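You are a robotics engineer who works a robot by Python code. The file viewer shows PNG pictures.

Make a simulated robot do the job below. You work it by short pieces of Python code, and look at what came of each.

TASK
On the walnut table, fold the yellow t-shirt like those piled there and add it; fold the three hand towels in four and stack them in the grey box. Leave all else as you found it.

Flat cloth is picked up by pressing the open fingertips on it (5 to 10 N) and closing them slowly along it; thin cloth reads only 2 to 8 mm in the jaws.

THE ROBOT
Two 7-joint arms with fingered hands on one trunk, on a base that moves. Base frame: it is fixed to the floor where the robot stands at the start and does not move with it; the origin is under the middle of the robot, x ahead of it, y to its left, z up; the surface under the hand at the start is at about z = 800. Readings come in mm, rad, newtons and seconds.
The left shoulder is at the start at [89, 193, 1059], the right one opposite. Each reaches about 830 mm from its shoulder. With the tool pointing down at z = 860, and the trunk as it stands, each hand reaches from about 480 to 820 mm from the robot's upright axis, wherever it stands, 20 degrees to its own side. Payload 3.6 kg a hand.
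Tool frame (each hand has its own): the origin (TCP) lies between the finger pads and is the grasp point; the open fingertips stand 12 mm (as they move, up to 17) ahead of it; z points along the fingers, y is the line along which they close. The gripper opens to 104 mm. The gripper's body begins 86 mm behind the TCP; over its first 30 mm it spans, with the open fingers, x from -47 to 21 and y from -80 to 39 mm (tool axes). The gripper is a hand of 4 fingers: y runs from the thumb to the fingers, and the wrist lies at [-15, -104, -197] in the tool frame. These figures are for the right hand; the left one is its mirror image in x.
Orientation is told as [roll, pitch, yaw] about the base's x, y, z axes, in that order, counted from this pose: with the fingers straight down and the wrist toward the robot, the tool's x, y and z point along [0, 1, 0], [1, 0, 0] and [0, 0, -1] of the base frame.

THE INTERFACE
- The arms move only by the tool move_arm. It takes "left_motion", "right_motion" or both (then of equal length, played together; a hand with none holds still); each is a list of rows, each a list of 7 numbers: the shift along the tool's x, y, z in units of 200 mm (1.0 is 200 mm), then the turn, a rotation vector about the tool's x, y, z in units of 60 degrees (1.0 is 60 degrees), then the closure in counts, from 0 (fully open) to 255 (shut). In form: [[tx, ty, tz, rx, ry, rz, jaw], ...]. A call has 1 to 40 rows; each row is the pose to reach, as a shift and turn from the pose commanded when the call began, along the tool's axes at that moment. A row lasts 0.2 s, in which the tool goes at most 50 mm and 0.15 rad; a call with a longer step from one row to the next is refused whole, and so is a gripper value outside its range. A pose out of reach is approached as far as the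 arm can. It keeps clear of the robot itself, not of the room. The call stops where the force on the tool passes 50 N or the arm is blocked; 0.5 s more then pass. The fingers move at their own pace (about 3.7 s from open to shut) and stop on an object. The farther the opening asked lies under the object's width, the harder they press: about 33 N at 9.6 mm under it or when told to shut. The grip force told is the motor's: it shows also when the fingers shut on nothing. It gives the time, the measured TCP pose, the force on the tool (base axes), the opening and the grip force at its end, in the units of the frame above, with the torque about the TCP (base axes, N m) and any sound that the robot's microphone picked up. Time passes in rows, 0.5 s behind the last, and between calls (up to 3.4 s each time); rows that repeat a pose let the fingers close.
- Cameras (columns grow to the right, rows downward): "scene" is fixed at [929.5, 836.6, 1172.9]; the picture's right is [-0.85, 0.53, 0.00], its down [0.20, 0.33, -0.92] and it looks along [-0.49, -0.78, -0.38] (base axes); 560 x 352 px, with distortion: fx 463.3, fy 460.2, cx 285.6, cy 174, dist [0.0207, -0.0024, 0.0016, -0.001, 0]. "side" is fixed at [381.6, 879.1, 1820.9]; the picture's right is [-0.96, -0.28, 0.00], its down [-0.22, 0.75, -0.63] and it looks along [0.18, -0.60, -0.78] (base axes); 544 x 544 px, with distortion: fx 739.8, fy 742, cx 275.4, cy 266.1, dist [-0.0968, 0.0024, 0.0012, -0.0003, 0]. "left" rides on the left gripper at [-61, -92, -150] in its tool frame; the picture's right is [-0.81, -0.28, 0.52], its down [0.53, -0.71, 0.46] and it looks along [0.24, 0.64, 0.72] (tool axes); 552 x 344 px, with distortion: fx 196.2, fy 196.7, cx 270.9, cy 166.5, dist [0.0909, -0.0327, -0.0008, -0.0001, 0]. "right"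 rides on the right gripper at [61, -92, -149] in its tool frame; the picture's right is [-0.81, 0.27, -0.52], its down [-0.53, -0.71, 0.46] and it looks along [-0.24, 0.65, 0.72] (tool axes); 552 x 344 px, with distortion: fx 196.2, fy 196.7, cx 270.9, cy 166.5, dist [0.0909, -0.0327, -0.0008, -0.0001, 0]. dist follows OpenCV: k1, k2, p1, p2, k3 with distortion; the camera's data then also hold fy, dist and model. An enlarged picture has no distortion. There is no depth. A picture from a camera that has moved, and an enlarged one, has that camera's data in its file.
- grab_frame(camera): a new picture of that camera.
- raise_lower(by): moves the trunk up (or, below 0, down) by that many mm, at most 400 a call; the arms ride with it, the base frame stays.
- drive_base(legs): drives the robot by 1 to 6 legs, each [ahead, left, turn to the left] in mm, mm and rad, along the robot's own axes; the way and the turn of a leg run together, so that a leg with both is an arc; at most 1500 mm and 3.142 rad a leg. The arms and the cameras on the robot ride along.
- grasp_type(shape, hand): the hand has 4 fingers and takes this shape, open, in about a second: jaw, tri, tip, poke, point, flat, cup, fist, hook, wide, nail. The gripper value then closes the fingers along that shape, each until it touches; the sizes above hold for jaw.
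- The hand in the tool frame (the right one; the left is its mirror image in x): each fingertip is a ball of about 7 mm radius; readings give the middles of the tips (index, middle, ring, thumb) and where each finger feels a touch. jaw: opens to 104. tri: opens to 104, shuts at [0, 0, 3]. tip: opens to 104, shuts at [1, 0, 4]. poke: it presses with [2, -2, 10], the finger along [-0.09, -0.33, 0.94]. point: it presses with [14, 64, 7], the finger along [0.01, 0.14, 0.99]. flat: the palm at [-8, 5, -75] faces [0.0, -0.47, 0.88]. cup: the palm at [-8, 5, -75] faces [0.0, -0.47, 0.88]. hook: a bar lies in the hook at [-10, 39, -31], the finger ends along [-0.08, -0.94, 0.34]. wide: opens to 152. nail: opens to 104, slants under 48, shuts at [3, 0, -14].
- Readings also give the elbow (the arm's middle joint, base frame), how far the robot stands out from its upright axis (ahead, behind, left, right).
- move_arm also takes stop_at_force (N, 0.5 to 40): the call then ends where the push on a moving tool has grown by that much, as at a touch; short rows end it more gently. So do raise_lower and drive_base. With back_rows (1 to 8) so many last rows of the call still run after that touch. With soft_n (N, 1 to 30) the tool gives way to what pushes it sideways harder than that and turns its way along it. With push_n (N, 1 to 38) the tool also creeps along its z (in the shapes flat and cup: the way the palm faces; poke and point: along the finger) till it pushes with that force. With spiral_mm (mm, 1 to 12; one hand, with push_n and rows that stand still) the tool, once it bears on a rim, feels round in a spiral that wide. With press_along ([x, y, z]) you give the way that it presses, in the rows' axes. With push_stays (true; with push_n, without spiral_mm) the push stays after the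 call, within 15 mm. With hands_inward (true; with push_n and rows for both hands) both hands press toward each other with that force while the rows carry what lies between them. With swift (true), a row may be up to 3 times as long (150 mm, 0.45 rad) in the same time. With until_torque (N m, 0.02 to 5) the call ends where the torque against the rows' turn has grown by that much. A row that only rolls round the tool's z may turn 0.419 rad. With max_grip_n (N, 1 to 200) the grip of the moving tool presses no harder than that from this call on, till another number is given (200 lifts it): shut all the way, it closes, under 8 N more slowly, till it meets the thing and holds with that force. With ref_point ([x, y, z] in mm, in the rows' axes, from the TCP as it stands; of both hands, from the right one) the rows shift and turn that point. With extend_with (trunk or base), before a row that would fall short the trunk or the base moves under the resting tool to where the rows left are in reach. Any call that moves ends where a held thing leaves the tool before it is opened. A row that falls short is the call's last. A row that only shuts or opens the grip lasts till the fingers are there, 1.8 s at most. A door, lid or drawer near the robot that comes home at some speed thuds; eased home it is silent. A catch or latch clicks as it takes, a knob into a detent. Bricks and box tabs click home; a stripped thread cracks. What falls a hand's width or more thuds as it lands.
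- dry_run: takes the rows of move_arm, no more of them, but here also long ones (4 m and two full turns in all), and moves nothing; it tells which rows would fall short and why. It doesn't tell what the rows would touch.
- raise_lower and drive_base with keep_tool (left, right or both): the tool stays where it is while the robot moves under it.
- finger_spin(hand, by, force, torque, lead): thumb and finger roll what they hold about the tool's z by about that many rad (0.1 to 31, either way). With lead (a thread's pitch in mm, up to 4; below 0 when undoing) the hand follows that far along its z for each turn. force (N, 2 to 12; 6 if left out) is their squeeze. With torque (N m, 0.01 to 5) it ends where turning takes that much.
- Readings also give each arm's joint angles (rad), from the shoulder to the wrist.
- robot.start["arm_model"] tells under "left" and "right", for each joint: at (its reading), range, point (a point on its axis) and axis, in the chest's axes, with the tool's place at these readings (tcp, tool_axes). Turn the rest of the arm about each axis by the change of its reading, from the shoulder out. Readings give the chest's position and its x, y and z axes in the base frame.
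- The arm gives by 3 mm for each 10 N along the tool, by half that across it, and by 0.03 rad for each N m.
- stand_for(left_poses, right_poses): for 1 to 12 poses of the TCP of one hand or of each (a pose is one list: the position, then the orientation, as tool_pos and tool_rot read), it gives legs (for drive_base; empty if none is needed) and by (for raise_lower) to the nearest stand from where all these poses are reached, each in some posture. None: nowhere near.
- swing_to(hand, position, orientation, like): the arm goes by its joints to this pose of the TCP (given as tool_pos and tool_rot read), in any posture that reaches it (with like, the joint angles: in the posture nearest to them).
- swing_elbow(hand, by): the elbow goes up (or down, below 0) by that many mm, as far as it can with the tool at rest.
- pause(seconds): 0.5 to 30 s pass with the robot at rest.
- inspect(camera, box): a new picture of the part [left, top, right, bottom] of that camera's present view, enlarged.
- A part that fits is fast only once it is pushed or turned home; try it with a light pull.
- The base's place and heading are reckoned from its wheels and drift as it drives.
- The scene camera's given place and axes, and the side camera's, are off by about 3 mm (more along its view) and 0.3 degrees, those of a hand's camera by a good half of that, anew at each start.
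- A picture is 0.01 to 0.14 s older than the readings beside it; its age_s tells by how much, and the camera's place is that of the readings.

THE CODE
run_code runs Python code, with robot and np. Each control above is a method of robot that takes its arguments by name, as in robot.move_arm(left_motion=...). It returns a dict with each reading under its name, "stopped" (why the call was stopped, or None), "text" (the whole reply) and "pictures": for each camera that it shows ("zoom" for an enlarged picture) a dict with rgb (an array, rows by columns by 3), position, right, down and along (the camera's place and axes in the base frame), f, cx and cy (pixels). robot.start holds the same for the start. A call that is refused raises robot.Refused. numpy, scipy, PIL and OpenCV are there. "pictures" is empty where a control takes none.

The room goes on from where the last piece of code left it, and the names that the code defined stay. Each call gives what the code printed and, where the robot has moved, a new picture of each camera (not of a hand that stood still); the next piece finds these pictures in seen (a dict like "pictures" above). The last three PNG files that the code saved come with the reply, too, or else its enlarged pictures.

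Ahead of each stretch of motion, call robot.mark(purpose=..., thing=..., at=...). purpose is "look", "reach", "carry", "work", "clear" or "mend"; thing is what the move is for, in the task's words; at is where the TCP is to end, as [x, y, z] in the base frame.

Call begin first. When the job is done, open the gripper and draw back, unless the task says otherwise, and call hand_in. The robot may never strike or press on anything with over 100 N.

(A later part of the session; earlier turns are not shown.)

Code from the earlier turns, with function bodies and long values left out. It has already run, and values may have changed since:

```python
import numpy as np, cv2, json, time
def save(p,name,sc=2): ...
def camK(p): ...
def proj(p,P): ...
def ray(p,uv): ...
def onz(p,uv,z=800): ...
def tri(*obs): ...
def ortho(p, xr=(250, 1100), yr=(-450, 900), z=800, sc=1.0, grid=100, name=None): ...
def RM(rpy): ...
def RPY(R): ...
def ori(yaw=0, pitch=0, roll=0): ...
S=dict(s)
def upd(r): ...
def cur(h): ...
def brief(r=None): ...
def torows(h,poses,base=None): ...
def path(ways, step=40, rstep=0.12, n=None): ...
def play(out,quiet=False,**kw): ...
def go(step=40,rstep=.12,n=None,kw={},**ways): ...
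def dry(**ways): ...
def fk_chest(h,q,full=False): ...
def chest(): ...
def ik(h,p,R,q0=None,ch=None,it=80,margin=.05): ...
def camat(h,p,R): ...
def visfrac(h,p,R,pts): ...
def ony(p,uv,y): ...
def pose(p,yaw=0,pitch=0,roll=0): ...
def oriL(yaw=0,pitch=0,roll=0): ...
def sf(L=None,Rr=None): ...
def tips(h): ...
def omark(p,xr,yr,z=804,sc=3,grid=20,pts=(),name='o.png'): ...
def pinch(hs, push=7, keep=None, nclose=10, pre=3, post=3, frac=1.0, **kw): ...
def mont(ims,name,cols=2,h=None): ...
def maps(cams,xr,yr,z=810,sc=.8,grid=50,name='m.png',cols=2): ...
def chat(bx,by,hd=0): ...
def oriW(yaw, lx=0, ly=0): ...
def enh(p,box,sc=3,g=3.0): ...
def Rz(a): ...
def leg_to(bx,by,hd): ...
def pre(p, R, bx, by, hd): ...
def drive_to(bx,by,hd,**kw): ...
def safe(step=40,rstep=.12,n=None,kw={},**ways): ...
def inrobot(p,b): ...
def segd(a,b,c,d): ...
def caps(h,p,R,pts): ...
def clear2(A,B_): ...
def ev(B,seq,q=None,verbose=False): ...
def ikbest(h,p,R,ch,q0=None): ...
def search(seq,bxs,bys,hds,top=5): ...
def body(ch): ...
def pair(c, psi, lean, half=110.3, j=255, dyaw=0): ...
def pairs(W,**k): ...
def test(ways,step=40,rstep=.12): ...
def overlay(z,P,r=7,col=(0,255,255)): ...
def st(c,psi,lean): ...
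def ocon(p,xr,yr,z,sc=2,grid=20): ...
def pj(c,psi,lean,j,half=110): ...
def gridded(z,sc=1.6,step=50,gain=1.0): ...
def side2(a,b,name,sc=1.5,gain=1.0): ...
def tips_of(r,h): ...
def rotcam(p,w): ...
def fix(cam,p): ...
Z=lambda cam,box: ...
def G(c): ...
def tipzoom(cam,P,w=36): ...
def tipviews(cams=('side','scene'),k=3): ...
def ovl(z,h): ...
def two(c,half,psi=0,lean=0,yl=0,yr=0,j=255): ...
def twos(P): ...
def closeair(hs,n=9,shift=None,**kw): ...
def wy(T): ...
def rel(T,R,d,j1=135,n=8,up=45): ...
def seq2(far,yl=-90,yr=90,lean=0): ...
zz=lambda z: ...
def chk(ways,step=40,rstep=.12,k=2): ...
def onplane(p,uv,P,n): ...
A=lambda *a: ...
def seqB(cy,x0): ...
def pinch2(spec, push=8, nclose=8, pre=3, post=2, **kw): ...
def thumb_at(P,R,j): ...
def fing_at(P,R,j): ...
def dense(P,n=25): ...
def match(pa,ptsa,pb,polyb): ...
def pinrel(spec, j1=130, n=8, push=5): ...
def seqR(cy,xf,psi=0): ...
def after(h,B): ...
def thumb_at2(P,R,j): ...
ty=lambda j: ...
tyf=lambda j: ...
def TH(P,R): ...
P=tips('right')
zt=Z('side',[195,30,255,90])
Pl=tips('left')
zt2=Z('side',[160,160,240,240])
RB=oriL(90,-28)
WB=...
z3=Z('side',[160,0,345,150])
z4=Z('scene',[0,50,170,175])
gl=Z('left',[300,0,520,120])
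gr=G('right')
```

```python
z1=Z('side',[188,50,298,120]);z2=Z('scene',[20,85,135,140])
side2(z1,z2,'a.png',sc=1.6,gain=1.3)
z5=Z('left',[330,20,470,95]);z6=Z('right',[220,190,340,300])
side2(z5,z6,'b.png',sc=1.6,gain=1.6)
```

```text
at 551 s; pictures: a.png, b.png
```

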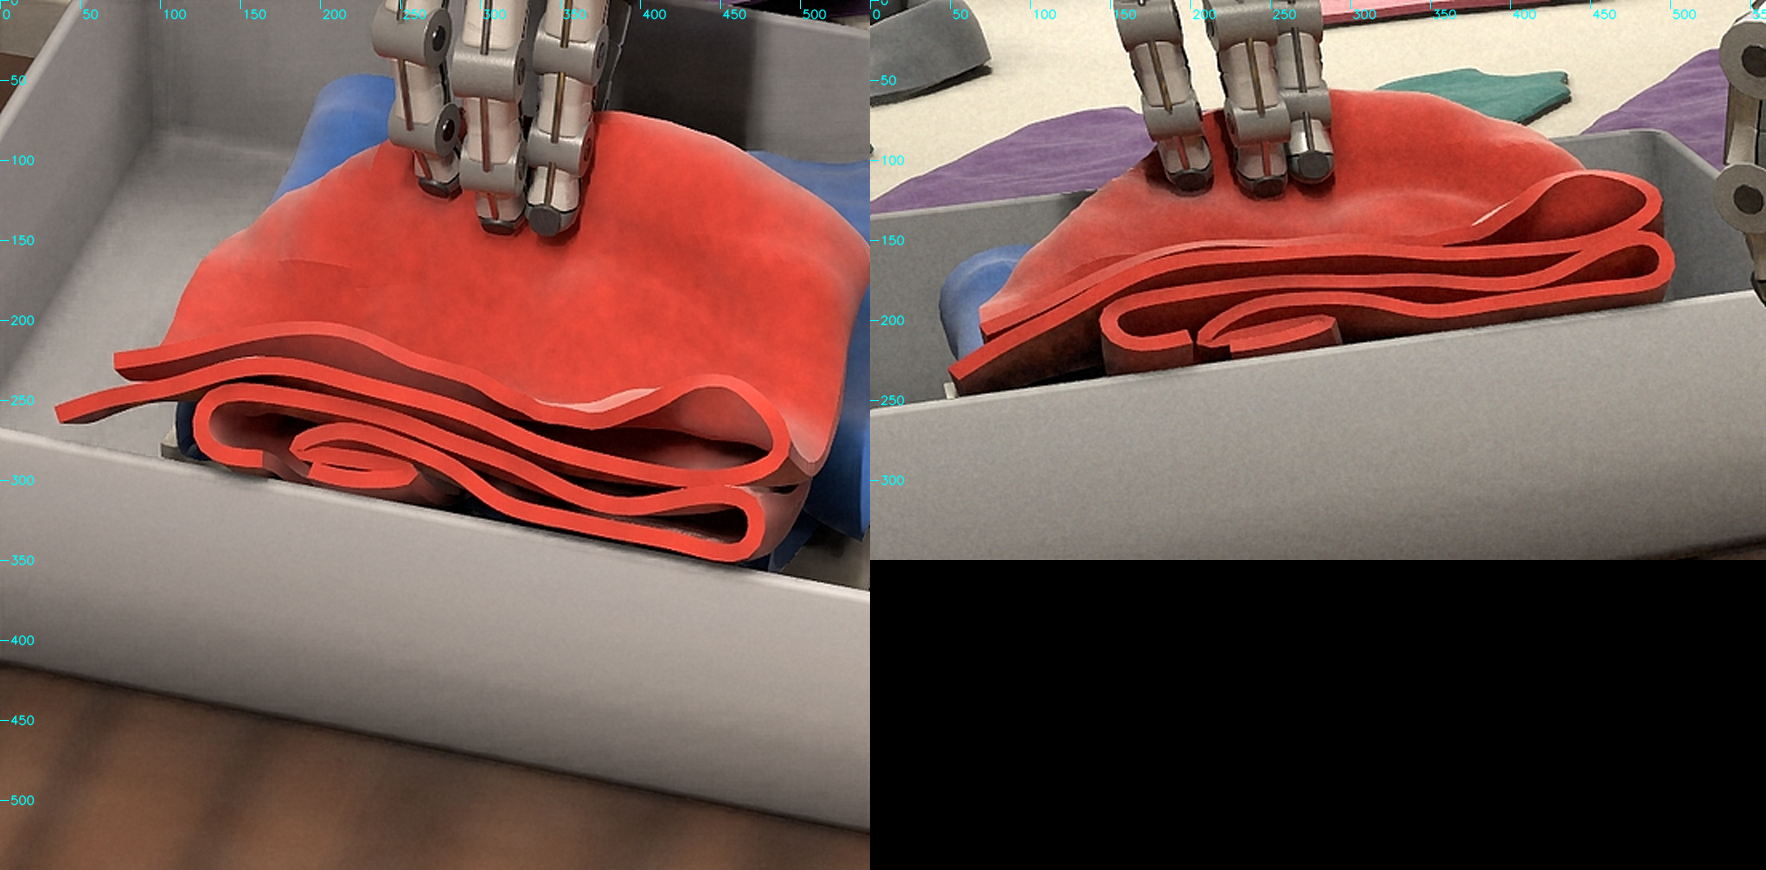

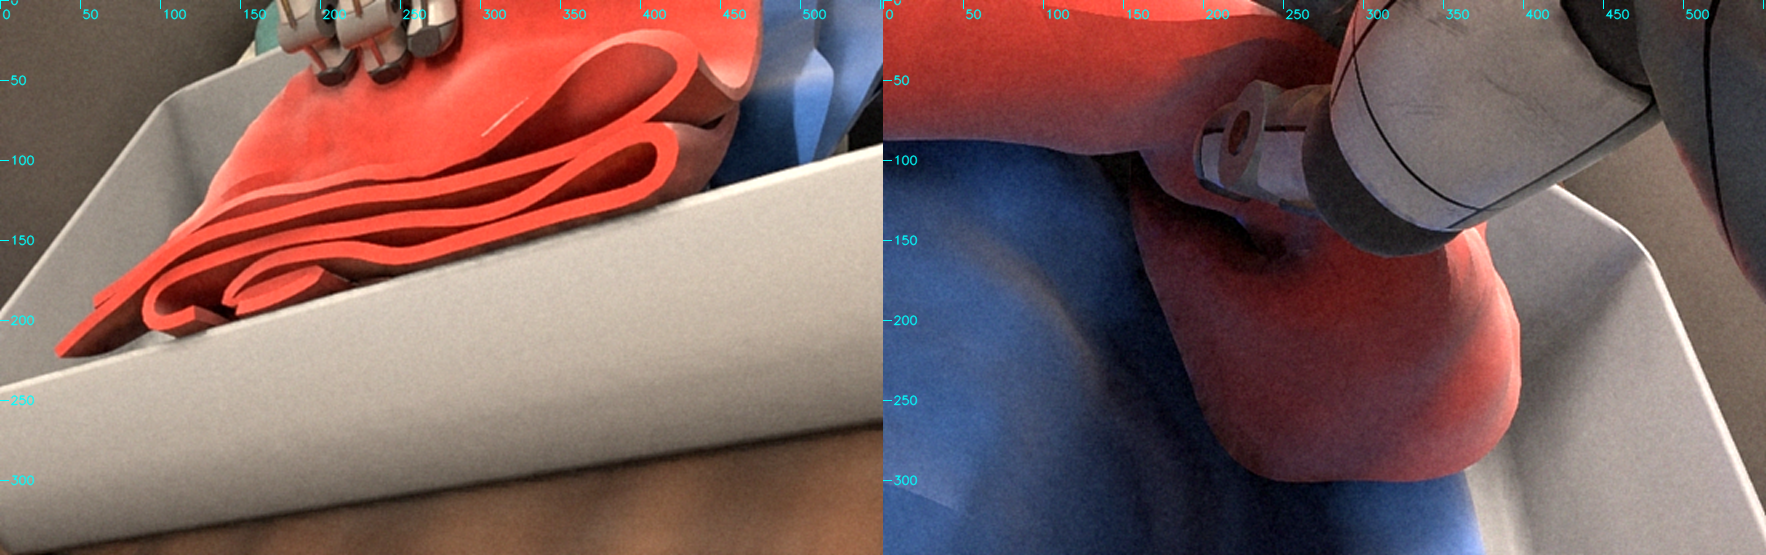

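```python
WB=[(A(774,-338,945),oriL(90,-24),255),(A(774,-318,985),oriL(90,-14),255),(A(774,-335,1022),oriL(90,-2),255),(A(774,-380,1030),oriL(90,6),255)]
c=chk({'right':WB},step=20,k=1);print(c)
WL=WB+[(A(774,-450,1000),oriL(90,15),255),(A(774,-400,950),oriL(90,20),255),(A(774,-345,895),oriL(90,20),255)]
print(chk({'right':WL},step=20,k=1))
robot.mark(purpose='mend',thing='red hand towel',at=[774,-380,1030])
r=safe(step=20,right=WB);brief()
z3=Z('side',[170,0,330,130]);z4=Z('scene',[0,20,150,150]);gl=Z('left',[300,0,520,120]);gr=Z('right',[110,130,380,344])
mont([gridded(z3,1.2,gain=1.2),gridded(z4,1.3,gain=1.2),gridded(gl,1.3,gain=1.2),gridded(gr,1.3,gain=1.5)],'a.png')
```

```text
(9, (0, 207, 954), 'every row is in reach\nright fingertips at the last pose, as now bent (base frame): [[768.0, -374.0, 1024.0], [782.0, -374.0, 1023.0], [801.0, -379.0, 1030.0], [773.0, -393.0, 1028.0]]')
(22, (0, 207, 953), 'every row is in reach\nright fingertips at the last pose, as now bent (base frame): [[769.0, -340.0, 888.0], [783.0, -341.0, 887.0], [802.0, -345.0, 895.0], [774.0, -358.0, 897.0]]')
t 553.5 stopped None base [146.0, -206.1, 0.002] trunk [-295.0, 242.0]
  left [705.6, 140.8, 974.8] [-0.2, -15.0, -39.5] F [-0.2, -0.6, 0.0] w 75.7 g 0.1 elb [314.0, 287.0, 1099.0]
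  right [773.6, -379.8, 1030.0] [-0.3, 6.1, 89.8] F [0.2, 0.4, -0.5] w 0.0 g 20.4 elb [521.0, -503.0, 1132.0]
at 555 s; pictures: scene, right, side, a.png
```

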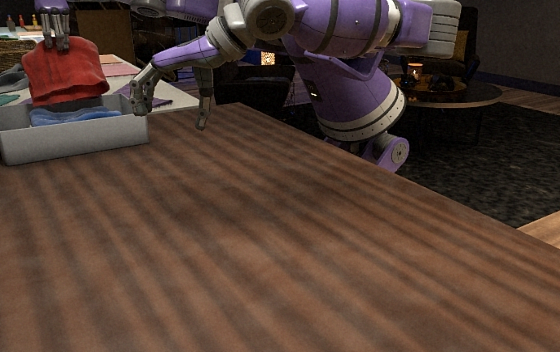

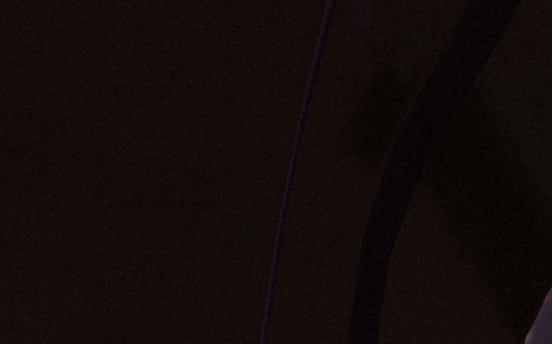

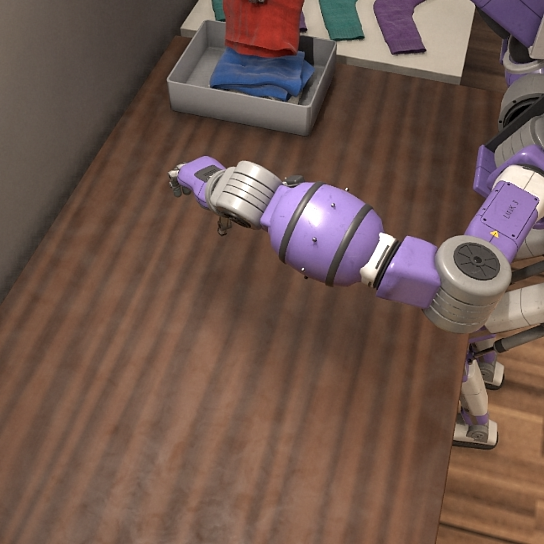

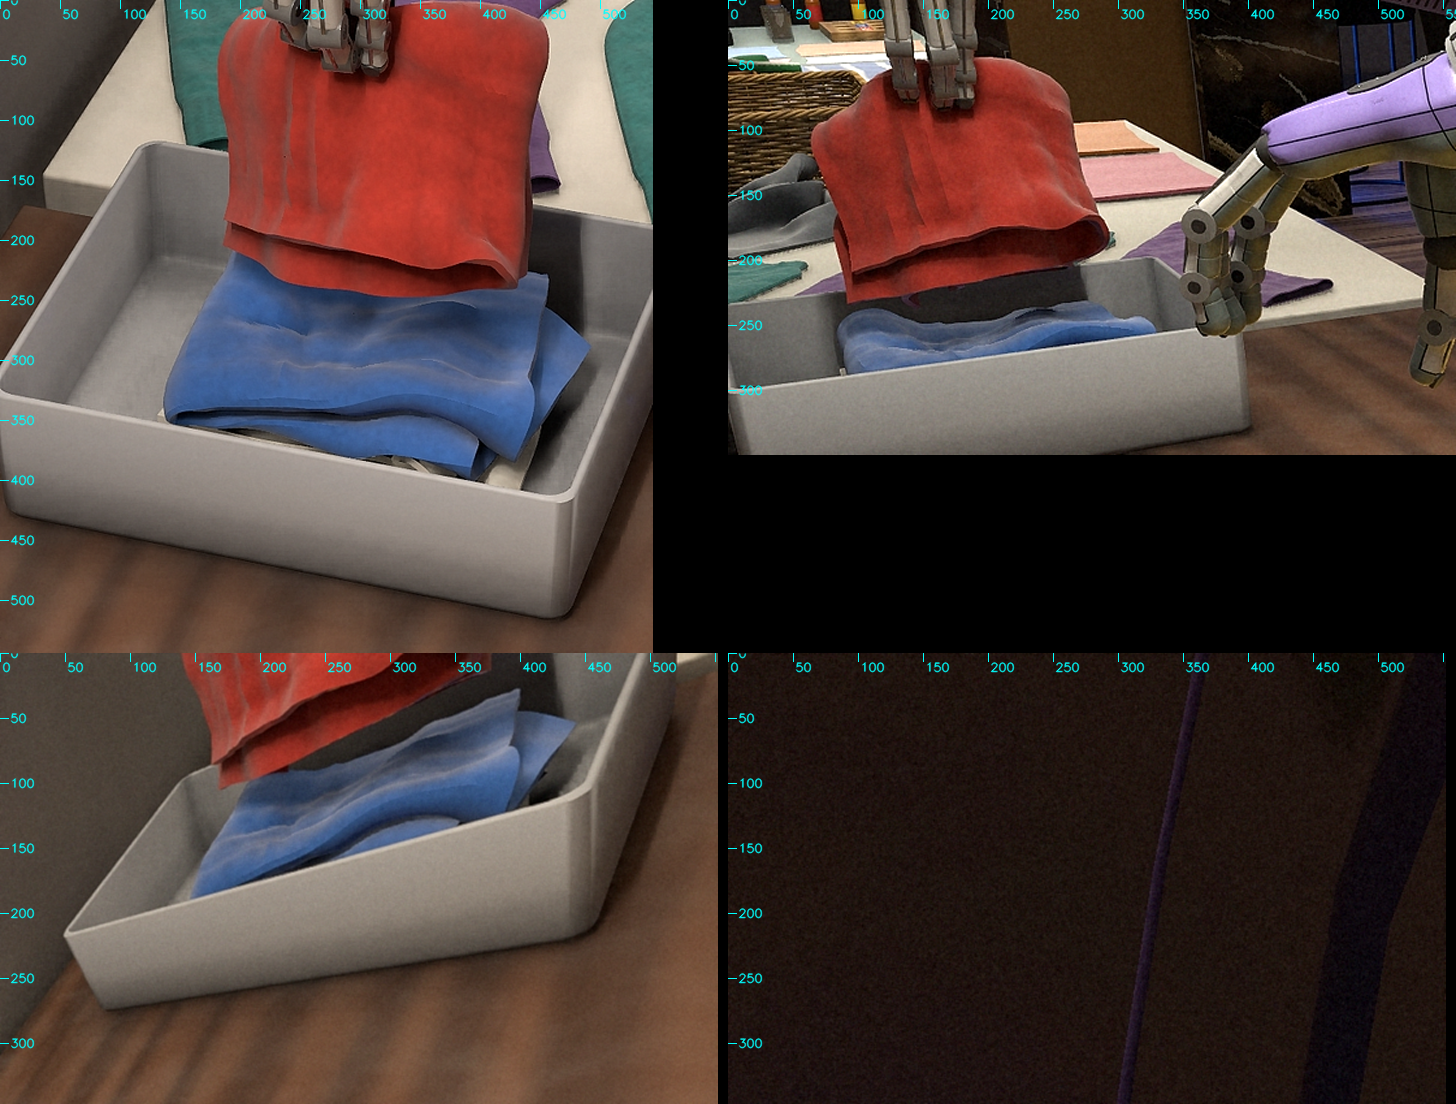

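```python
offb=A(6.7,4.6,0)
for nm,a,b in[('far inner',(187,205),(92,232)),('far outer',(188,184),(97,212)),('near',(432,238),(291,187)),('mid inner',(320,246),(190,218)),('far shoulder',(183,55),(65,100))]:
    X,e=tri((z3,a),(z4,b));print(nm,np.round(X-offb),np.round(e[0],1))
for nm,a,b in[('blue far fold',(195,212),(95,240)),('blue near fold',(456,228),(288,233)),('blue far free',(140,345),(100,283)),('blue near mid',(440,310),(325,248))]:
    X,e=tri((z3,a),(z4,b));print(nm,np.round(X-offb),np.round(e[0],1))
z4b=Z('scene',[15,60,115,125]);gl=Z('left',[340,0,470,70])
side2(z4b,gl,'a.png',sc=1.5,gain=1.8)
print(S['right_joint angles'],[(j['range']) for j in robot.start['arm_model']['right']['joints']] if 'joints' in robot.start['arm_model']['right'] else robot.start['arm_model']['right'].keys())
```

```text
far inner [ 861. -397.  890.] 0.6
far outer [ 856. -389.  910.] 2.2
near [ 693. -370.  916.] 0.5
mid inner [ 775. -388.  889.] 7.0
far shoulder [ 858. -390. 1003.] 3.4
blue far fold [ 859. -404.  881.] 0.1
blue near fold [ 693. -453.  859.] 9.1
blue far free [ 863. -290.  867.] 7.2
blue near mid [ 679. -361.  864.] 9.3
[2.37, 0.431, -1.251, 0.696, 1.902, -1.775, -1.152] dict_keys(['at', 'range', 'point', 'axis', 'slides', 'tcp', 'tool_axes'])
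at 556 s; pictures: a.png
```

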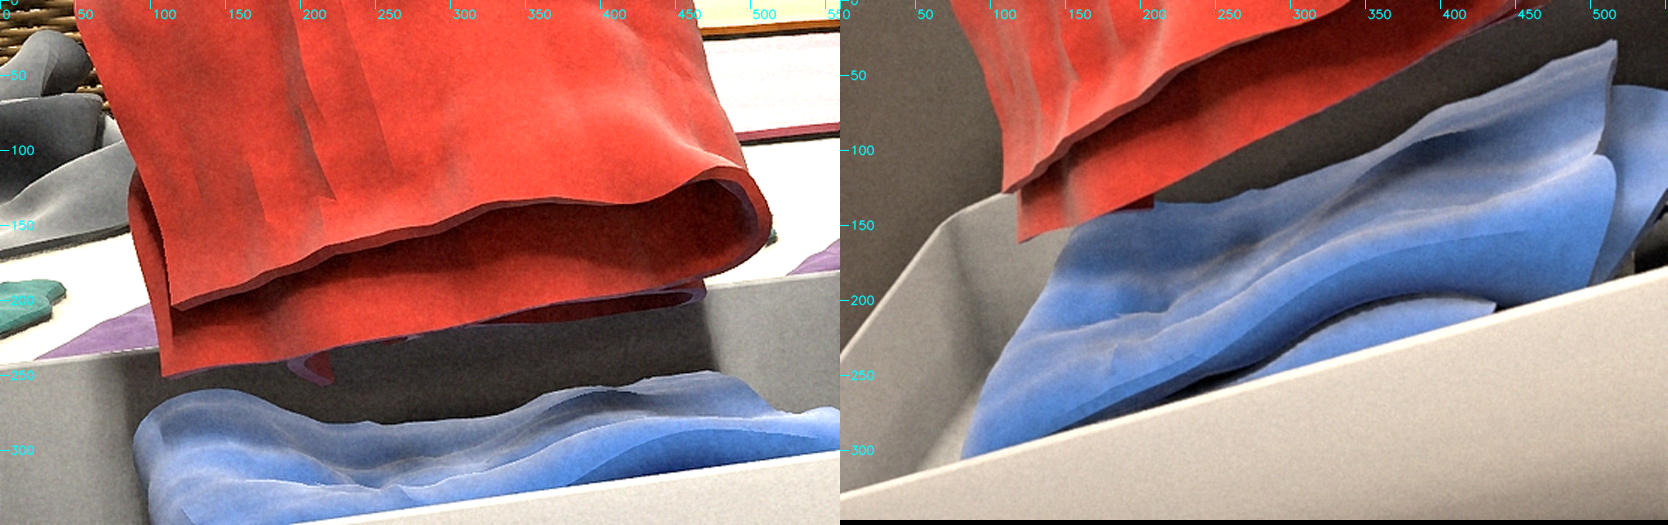

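```python
print(robot.start['arm_model']['right']['range'])
WL=[(A(773,-425,1031),oriL(90,4),255),(A(773,-441,1012),oriL(90,4),255),(A(773,-420,988),oriL(90,5),255),(A(773,-380,958),oriL(90,8),255),(A(773,-352,925),oriL(90,10),255),(A(773,-338,897),oriL(90,12),255)]
c=chk({'right':WL},step=16,k=1);print(c)
robot.mark(purpose='carry',thing='red hand towel',at=[773,-338,897])
r=safe(step=16,right=WL);brief();print(S['right_joint angles'])
z3=Z('side',[170,0,330,130]);z4=Z('scene',[0,50,160,165]);gl=Z('left',[300,0,520,120]);gr=G('right')
mont([gridded(z3,1.2,gain=1.2),gridded(z4,1.3,gain=1.2),gridded(gl,1.3,gain=1.2),gridded(gr,1.3,gain=1.5)],'a.png')
```

```text
[[-1.15192, 2.96706], [-0.40143, 2.56563], [-2.56563, 2.56563], [0.03491, 2.51327], [-2.86234, 2.86234], [-2.00713, 2.00713], [-3.00197, 3.00197]]
(16, (1, 212, 1000), 'every row is in reach\nright fingertips at the last pose, as now bent (base frame): [[769.0, -334.0, 892.0], [782.0, -334.0, 891.0], [801.0, -337.0, 897.0], [774.0, -353.0, 896.0]]')
t 559.9 stopped None base [146.0, -206.1, 0.002] trunk [-295.0, 242.0]
  left [705.5, 140.7, 974.9] [-0.2, -15.0, -39.5] F [-0.2, -0.2, -0.2] w 75.7 g 0.2 elb [314.0, 287.0, 1099.0]
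  right [773.0, -337.5, 896.9] [0.0, 11.7, 89.9] F [0.5, 0.4, 0.5] w 0.0 g 19.7 elb [525.0, -511.0, 1063.0]
[2.14, 0.461, -1.312, 0.979, 1.792, -1.534, -1.038]
at 560 s; pictures: scene, right, side, a.png
```

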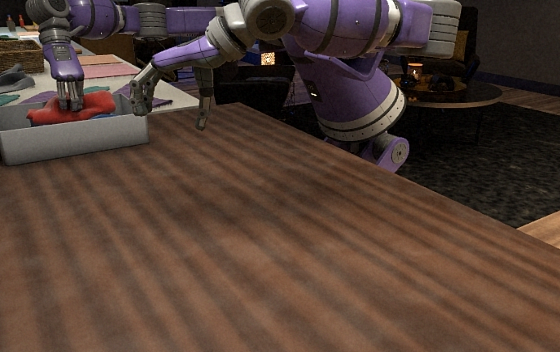

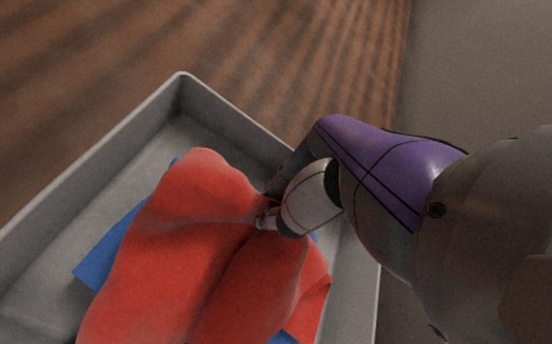

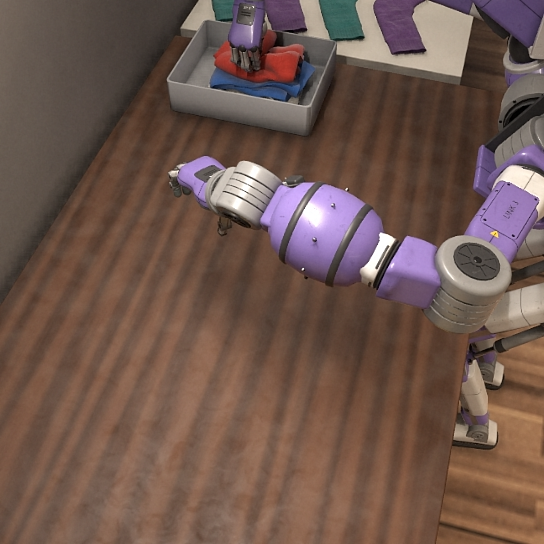

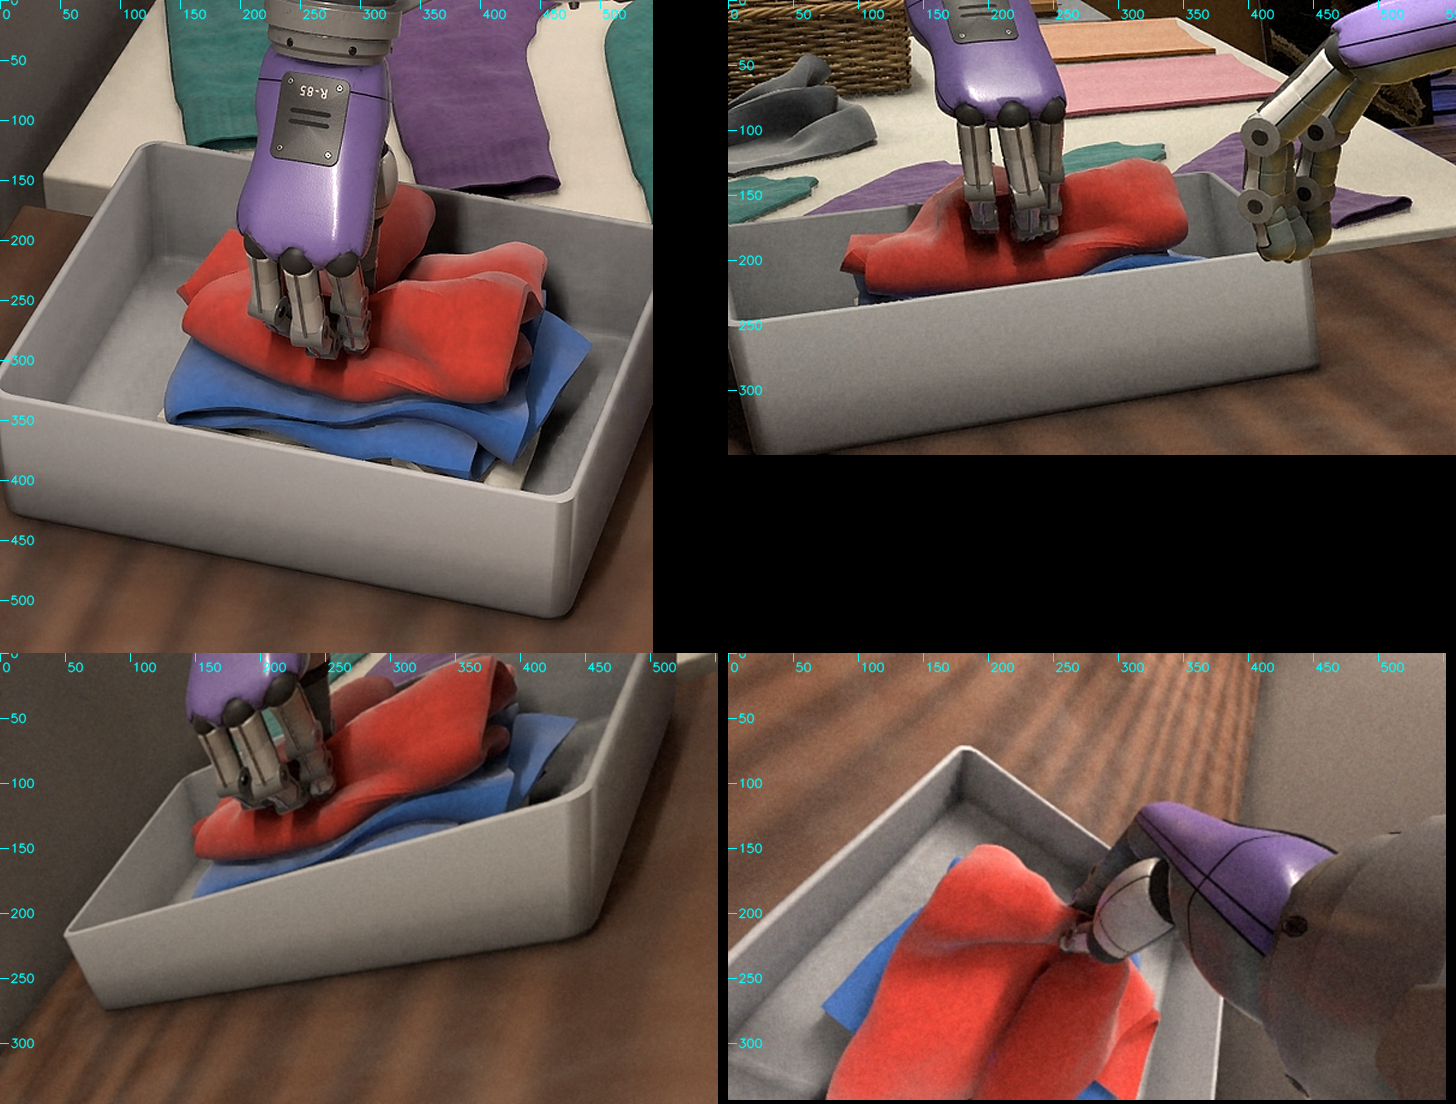

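```python
robot.mark(purpose='clear',thing='red hand towel',at=[773,-318,960])
p,R=cur('right')
o=rel(p-zz(2),R,A(0,19,0),j1=150,n=7,up=40)
o+=[(A(772,-322,952),oriL(86,6),150),(A(768,-335,965),oriL(80,0),150)]
r=play({'right':o},quiet=True);brief()
z3=Z('side',[190,5,330,115]);z4=Z('scene',[10,70,140,150]);gl=Z('left',[330,0,500,100]);gr=G('right')
mont([gridded(z3,1.4,gain=1.3),gridded(z4,1.4,gain=1.3),gridded(gl,1.3,gain=1.2),gridded(gr,1.3,gain=1.5)],'a.png')
```

```text
t 562.8 stopped None base [146.0, -206.2, 0.002] trunk [-295.0, 242.0]
  left [705.5, 140.8, 974.8] [-0.2, -15.0, -39.5] F [-0.2, -0.4, -0.1] w 75.7 g 0.0 elb [314.0, 287.0, 1099.0]
  right [767.2, -334.5, 965.7] [0.1, 0.2, 79.9] F [0.2, 0.0, 0.3] w 41.2 g 0.0 elb [509.0, -546.0, 1077.0]
at 563 s; pictures: scene, right, side, a.png
```

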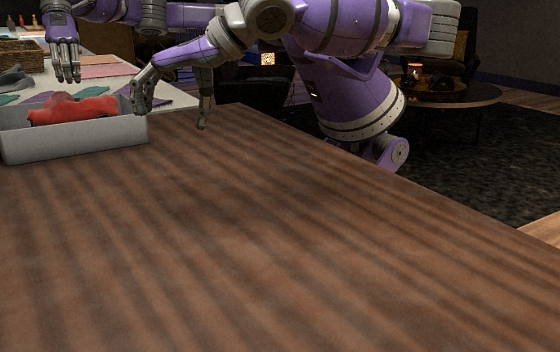

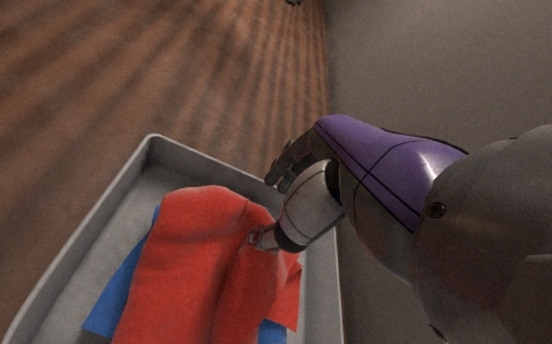

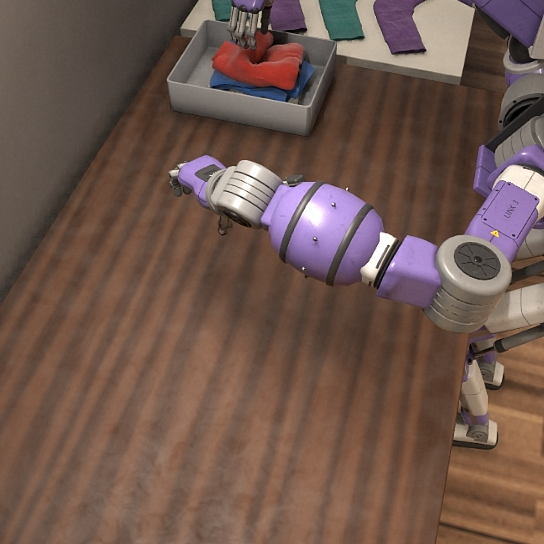

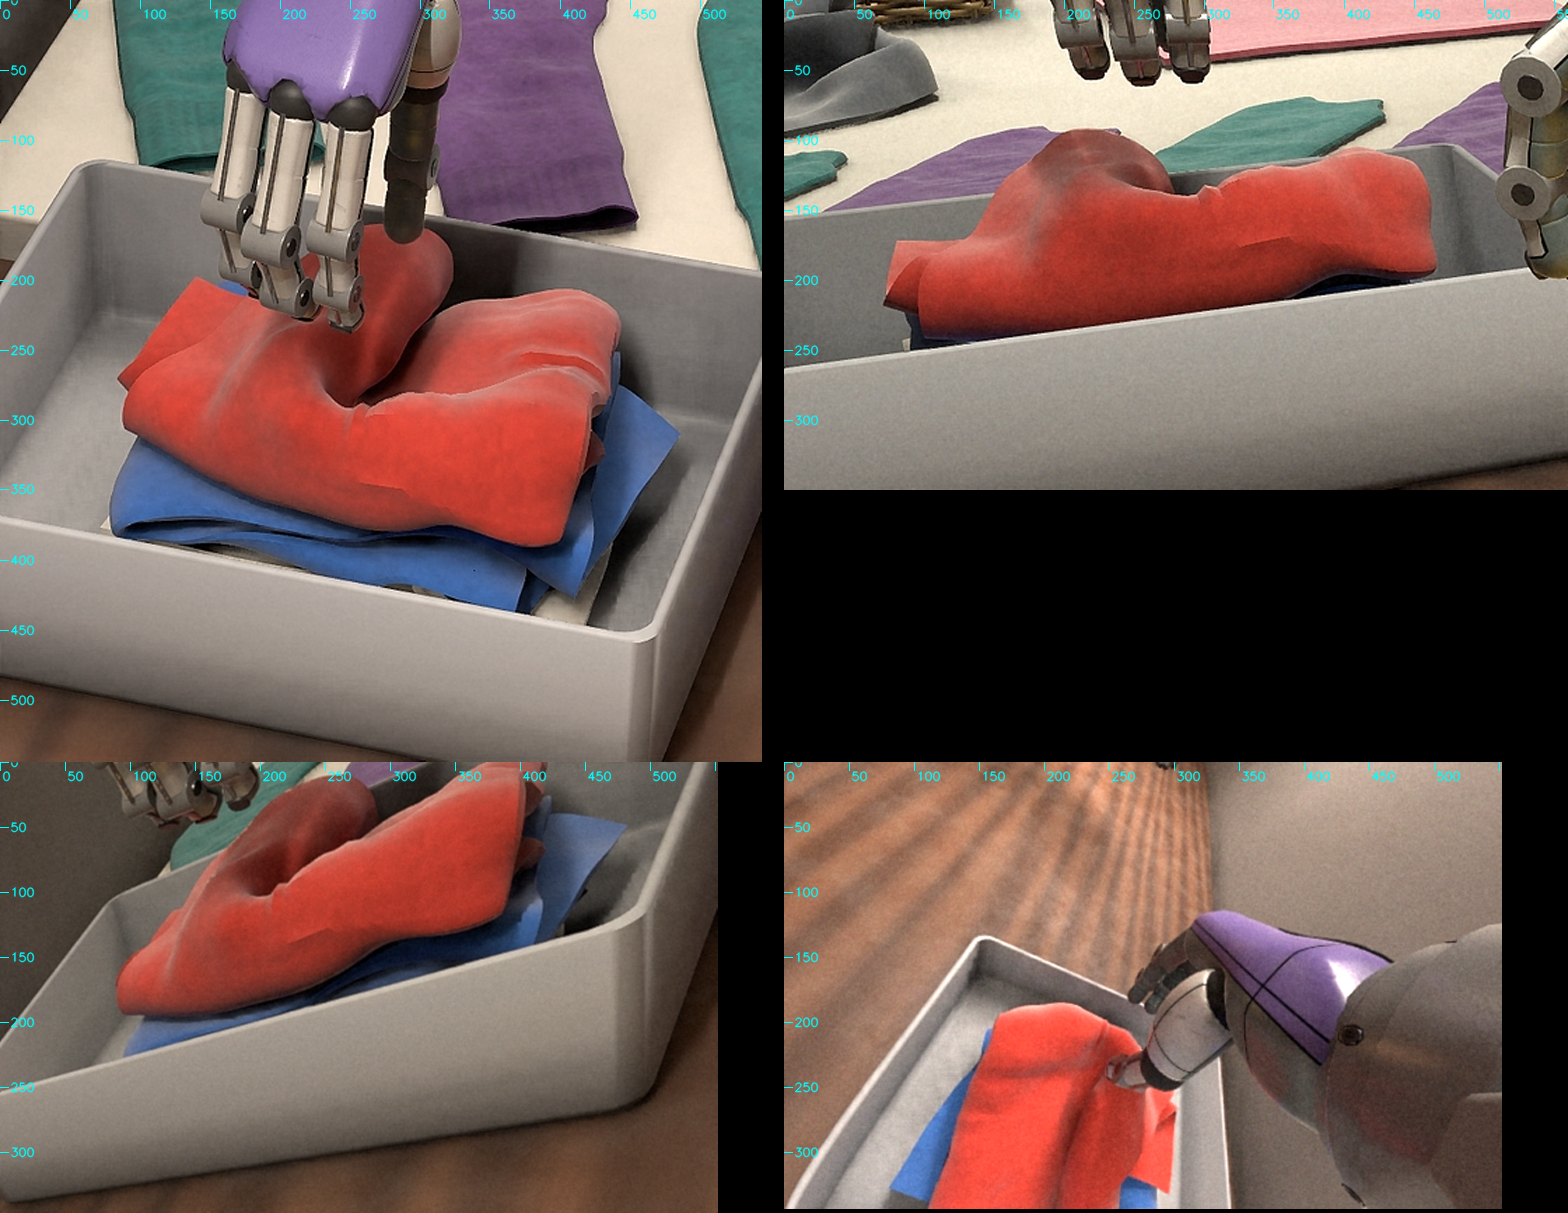

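```python
robot.mark(purpose='mend',thing='red hand towel corner',at=[765,-470,975])
r=safe(step=25,right=[(A(765,-400,975),oriL(70,-4),150),(A(765,-470,975),oriL(60,-8),150)]);brief()
z3=Z('side',[190,5,330,115]);z4=Z('scene',[10,70,140,150]);gr=G('right');zr=Z('right',[150,130,400,340])
mont([gridded(z3,1.4,gain=1.3),gridded(z4,1.4,gain=1.3),gridded(zr,1.4,gain=1.5),gridded(gr,1.3,gain=1.5)],'a.png')
```

```text
t 564.4 stopped None base [146.0, -206.1, 0.002] trunk [-295.0, 242.0]
  left [705.6, 140.7, 974.9] [-0.2, -15.0, -39.5] F [-0.2, -0.2, -0.1] w 75.7 g 0.1 elb [314.0, 287.0, 1099.0]
  right [765.8, -470.6, 974.9] [-0.2, -7.9, 60.2] F [0.0, -0.1, 0.1] w 41.2 g 0.1 elb [441.0, -633.0, 1066.0]
at 564 s; pictures: scene, right, side, a.png
```

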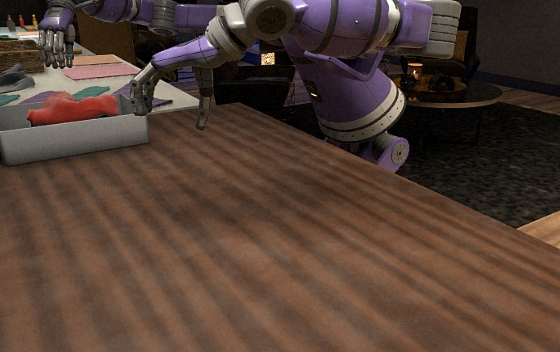

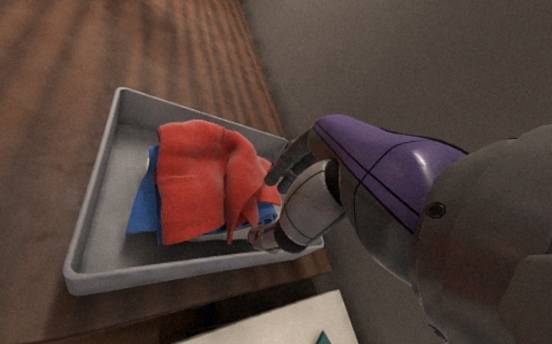

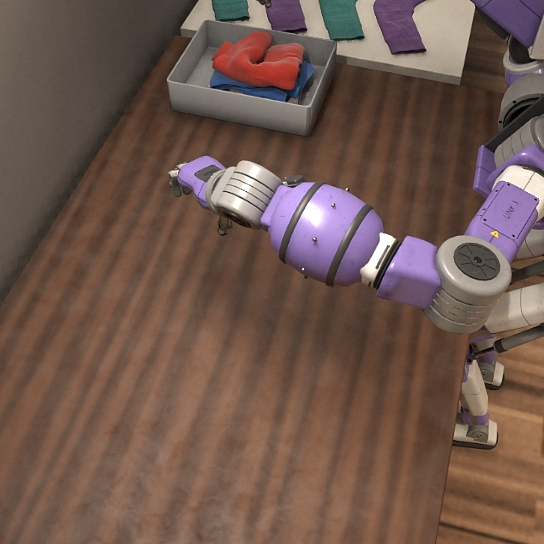

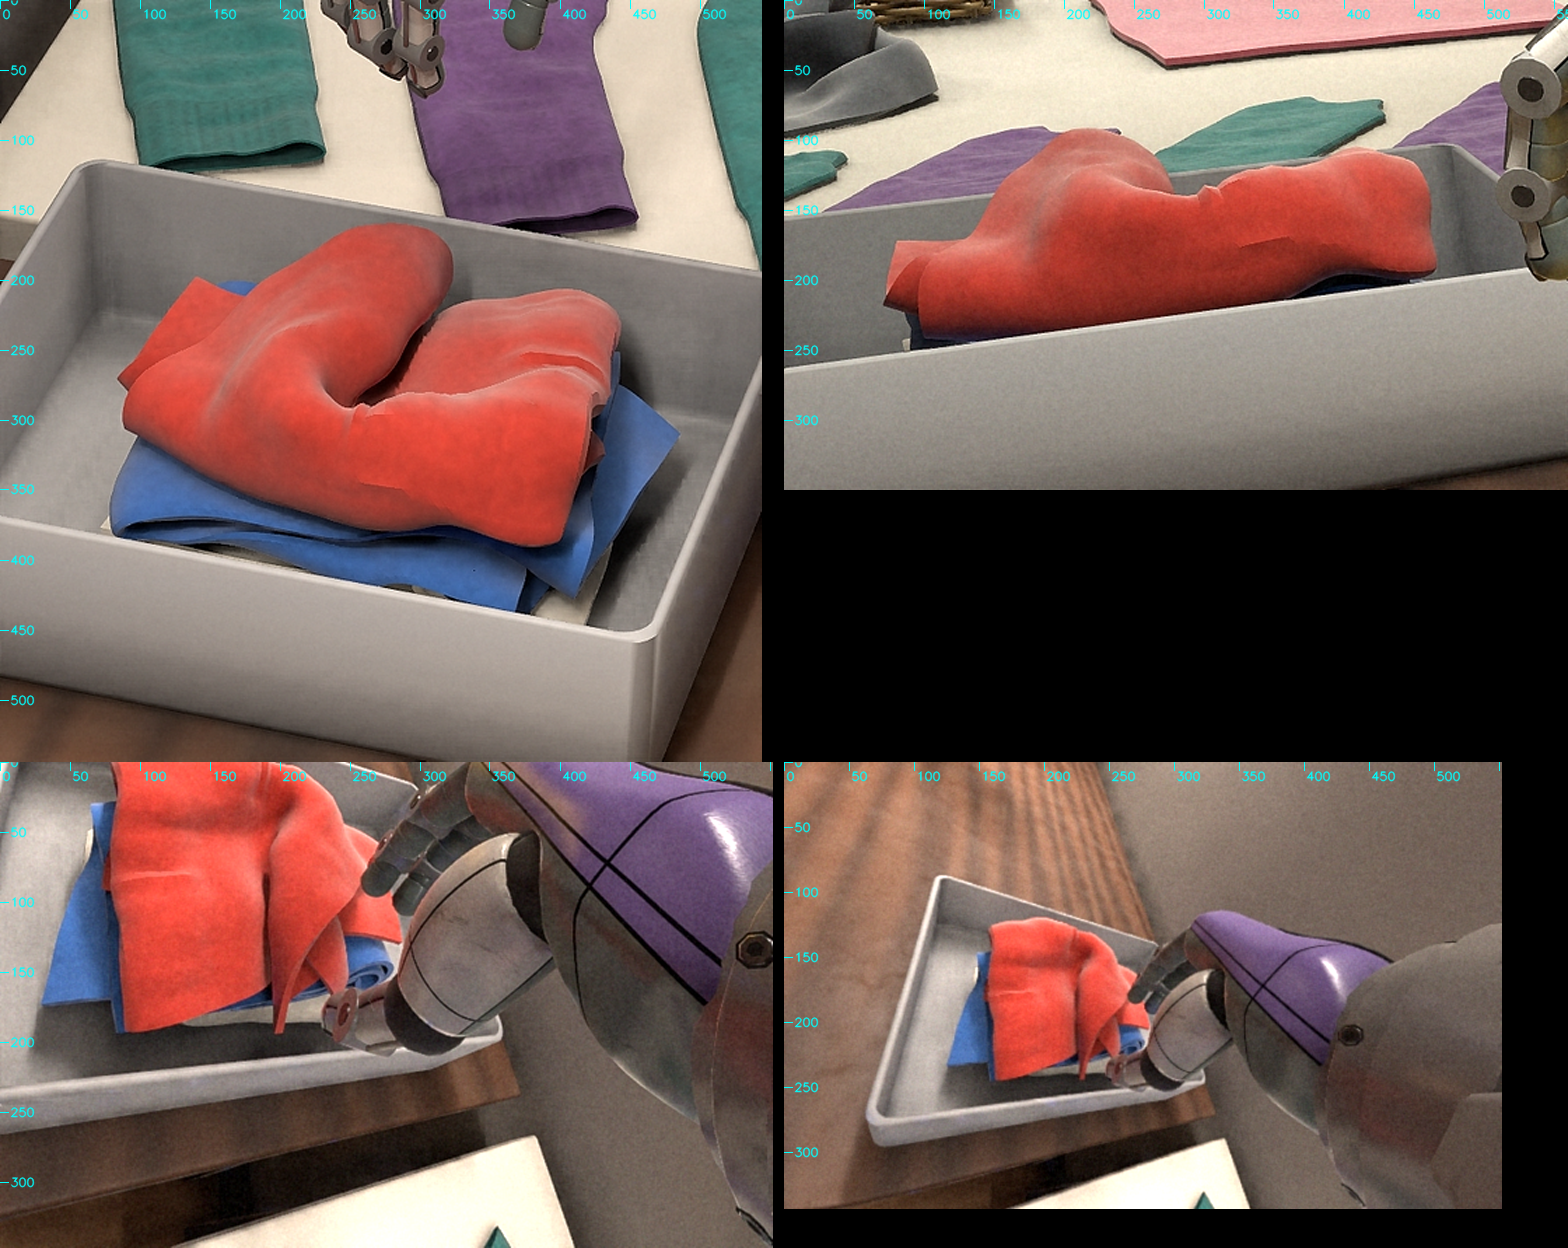

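```python
zr1=Z('right',[195,170,295,260]);zr2=Z('right',[120,110,300,260])
side2(zr1,zr2,'a.png',sc=1.6,gain=1.6)
maps([zr2,z3],(650,920),(-510,-270),z=880,sc=2.4)
```

```text
at 564 s; pictures: a.png, m.png
```

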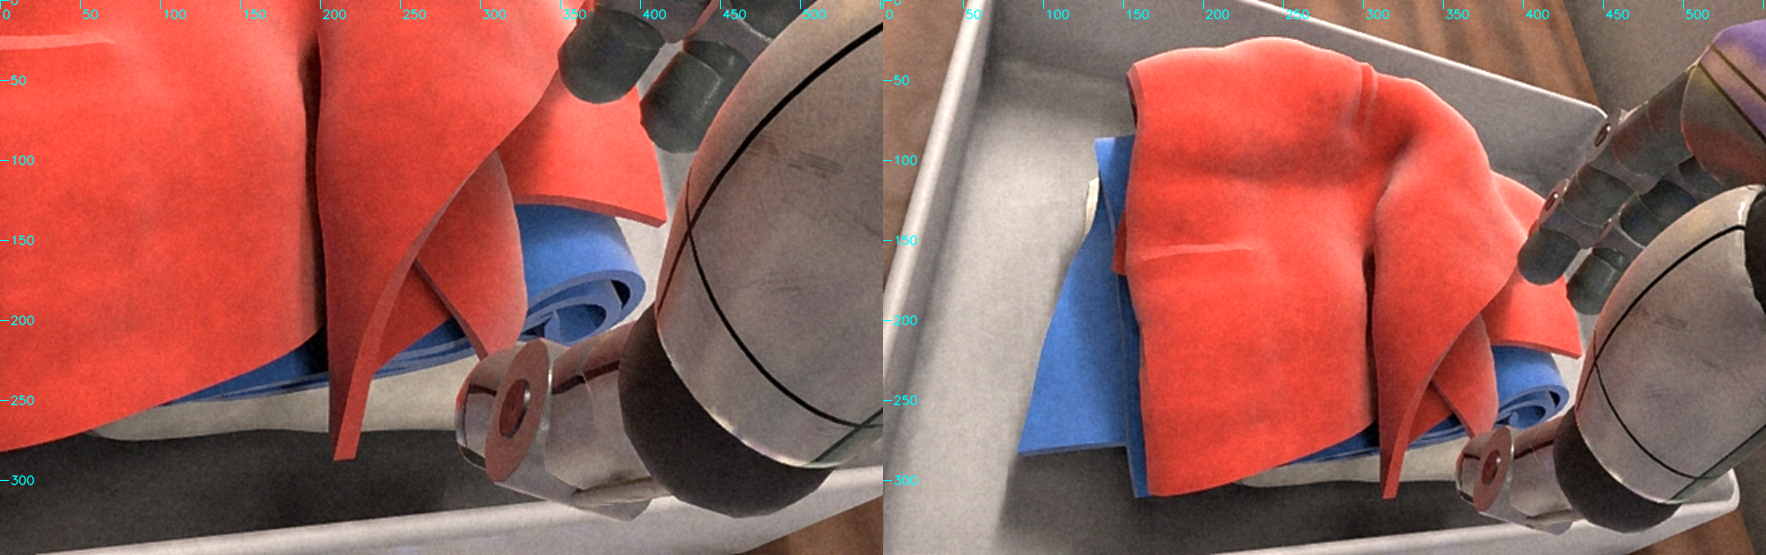

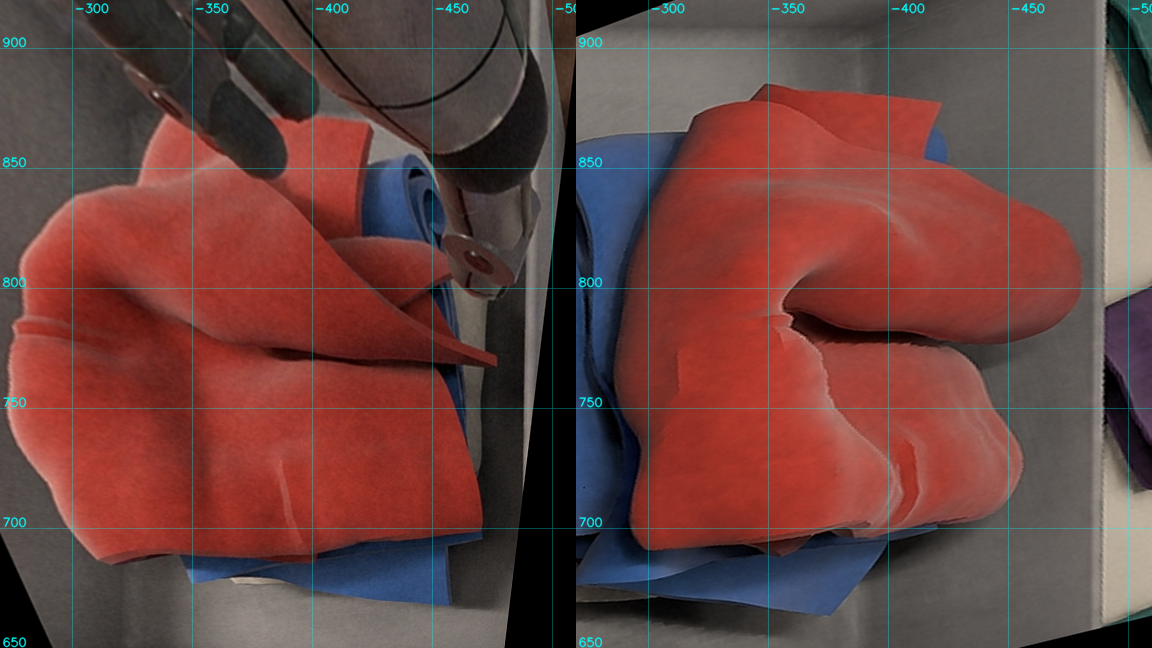

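```python
Wv=[(A(800,-545,965),oriL(75,-28),150)]
c=chk({'right':Wv},step=25,k=1);print(c)
if 'every row' in c[2] and c[1][2]>900:
    robot.mark(purpose='look',thing='red hand towel corner',at=[800,-545,965])
    r=safe(step=25,right=Wv);brief()
    gr=G('right');uv=proj(gr,A(805,-450,885));print(uv)
    zr3=Z('right',[uv[0]-48,uv[1]-35,uv[0]+48,uv[1]+30])
    side2(zr3,gr,'a.png',sc=1.6,gain=1.6)
```

```text
(4, (24, 260, 993), 'right hand would fall short: row 4 (row 4: the arm is stretched; short by 17.0 mm and 0.087 rad; no clear posture reaches the last pose from here; it does with the base 100.0 mm ahead and 0.0 to the left; it does with the tool turned by [-0.122, -0.454, -0.244] rad about the base axes; with extend_with the robot looks for a place from which the rows are in reach)\nright fingertips at the last pose, as now bent (base frame): [[801.0, -517.0, 974.0], [817.0, -521.0, 975.0], [833.0, -527.0, 978.0], [793.0, -568.0, 948.0]]')
at 564 s; pictures: scene, side
```

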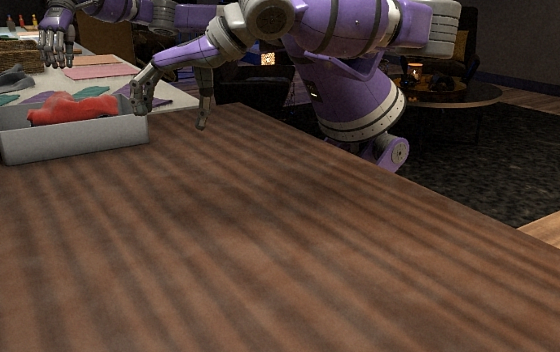

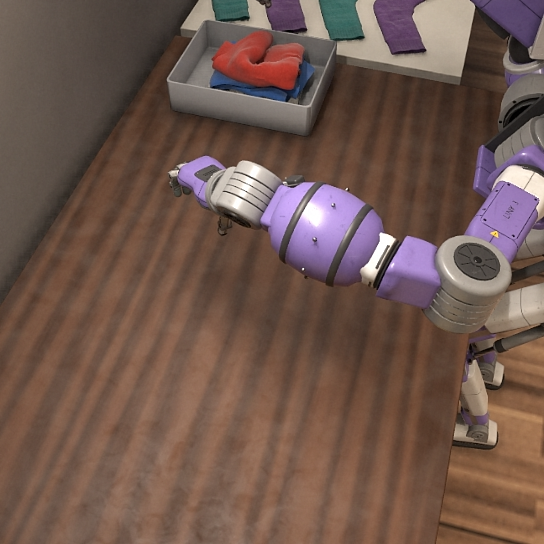

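```python
for x,y,yw,pt in[(765,-535,78,-24),(760,-535,70,-24),(770,-545,60,-24),(760,-535,60,-22)]:
    Wv=[(A(x,y,960),oriL(yw,pt),150)]
    c=chk({'right':Wv},step=25,k=1);print(x,y,yw,c[:2],c[2][:50])
    if 'every row' in c[2] and c[1][2]>900: break
robot.mark(purpose='look',thing='red hand towel corner',at=Wv[0][0].tolist())
r=safe(step=25,right=Wv);brief()
gr=G('right');uv=proj(gr,A(805,-450,885));print(uv)
zr3=Z('right',[uv[0]-48,uv[1]-35,uv[0]+48,uv[1]+30])
side2(zr3,gr,'a.png',sc=1.6,gain=1.6)
```

```text
765 -535 78 (4, (1, 284, 990)) every row is in reach
right fingertips at the last
t 565.9 stopped None base [146.0, -206.2, 0.002] trunk [-295.0, 242.0]
  left [705.5, 140.6, 974.9] [-0.2, -15.0, -39.5] F [-0.4, -0.4, -0.1] w 75.7 g 0.0 elb [314.0, 287.0, 1099.0]
  right [764.7, -534.9, 959.8] [0.1, -24.4, 77.8] F [-0.2, 0.4, 0.2] w 41.2 g 0.0 elb [482.0, -589.0, 1063.0]
[254.36121395 204.80519253]
at 566 s; pictures: scene, right, side, a.png
```

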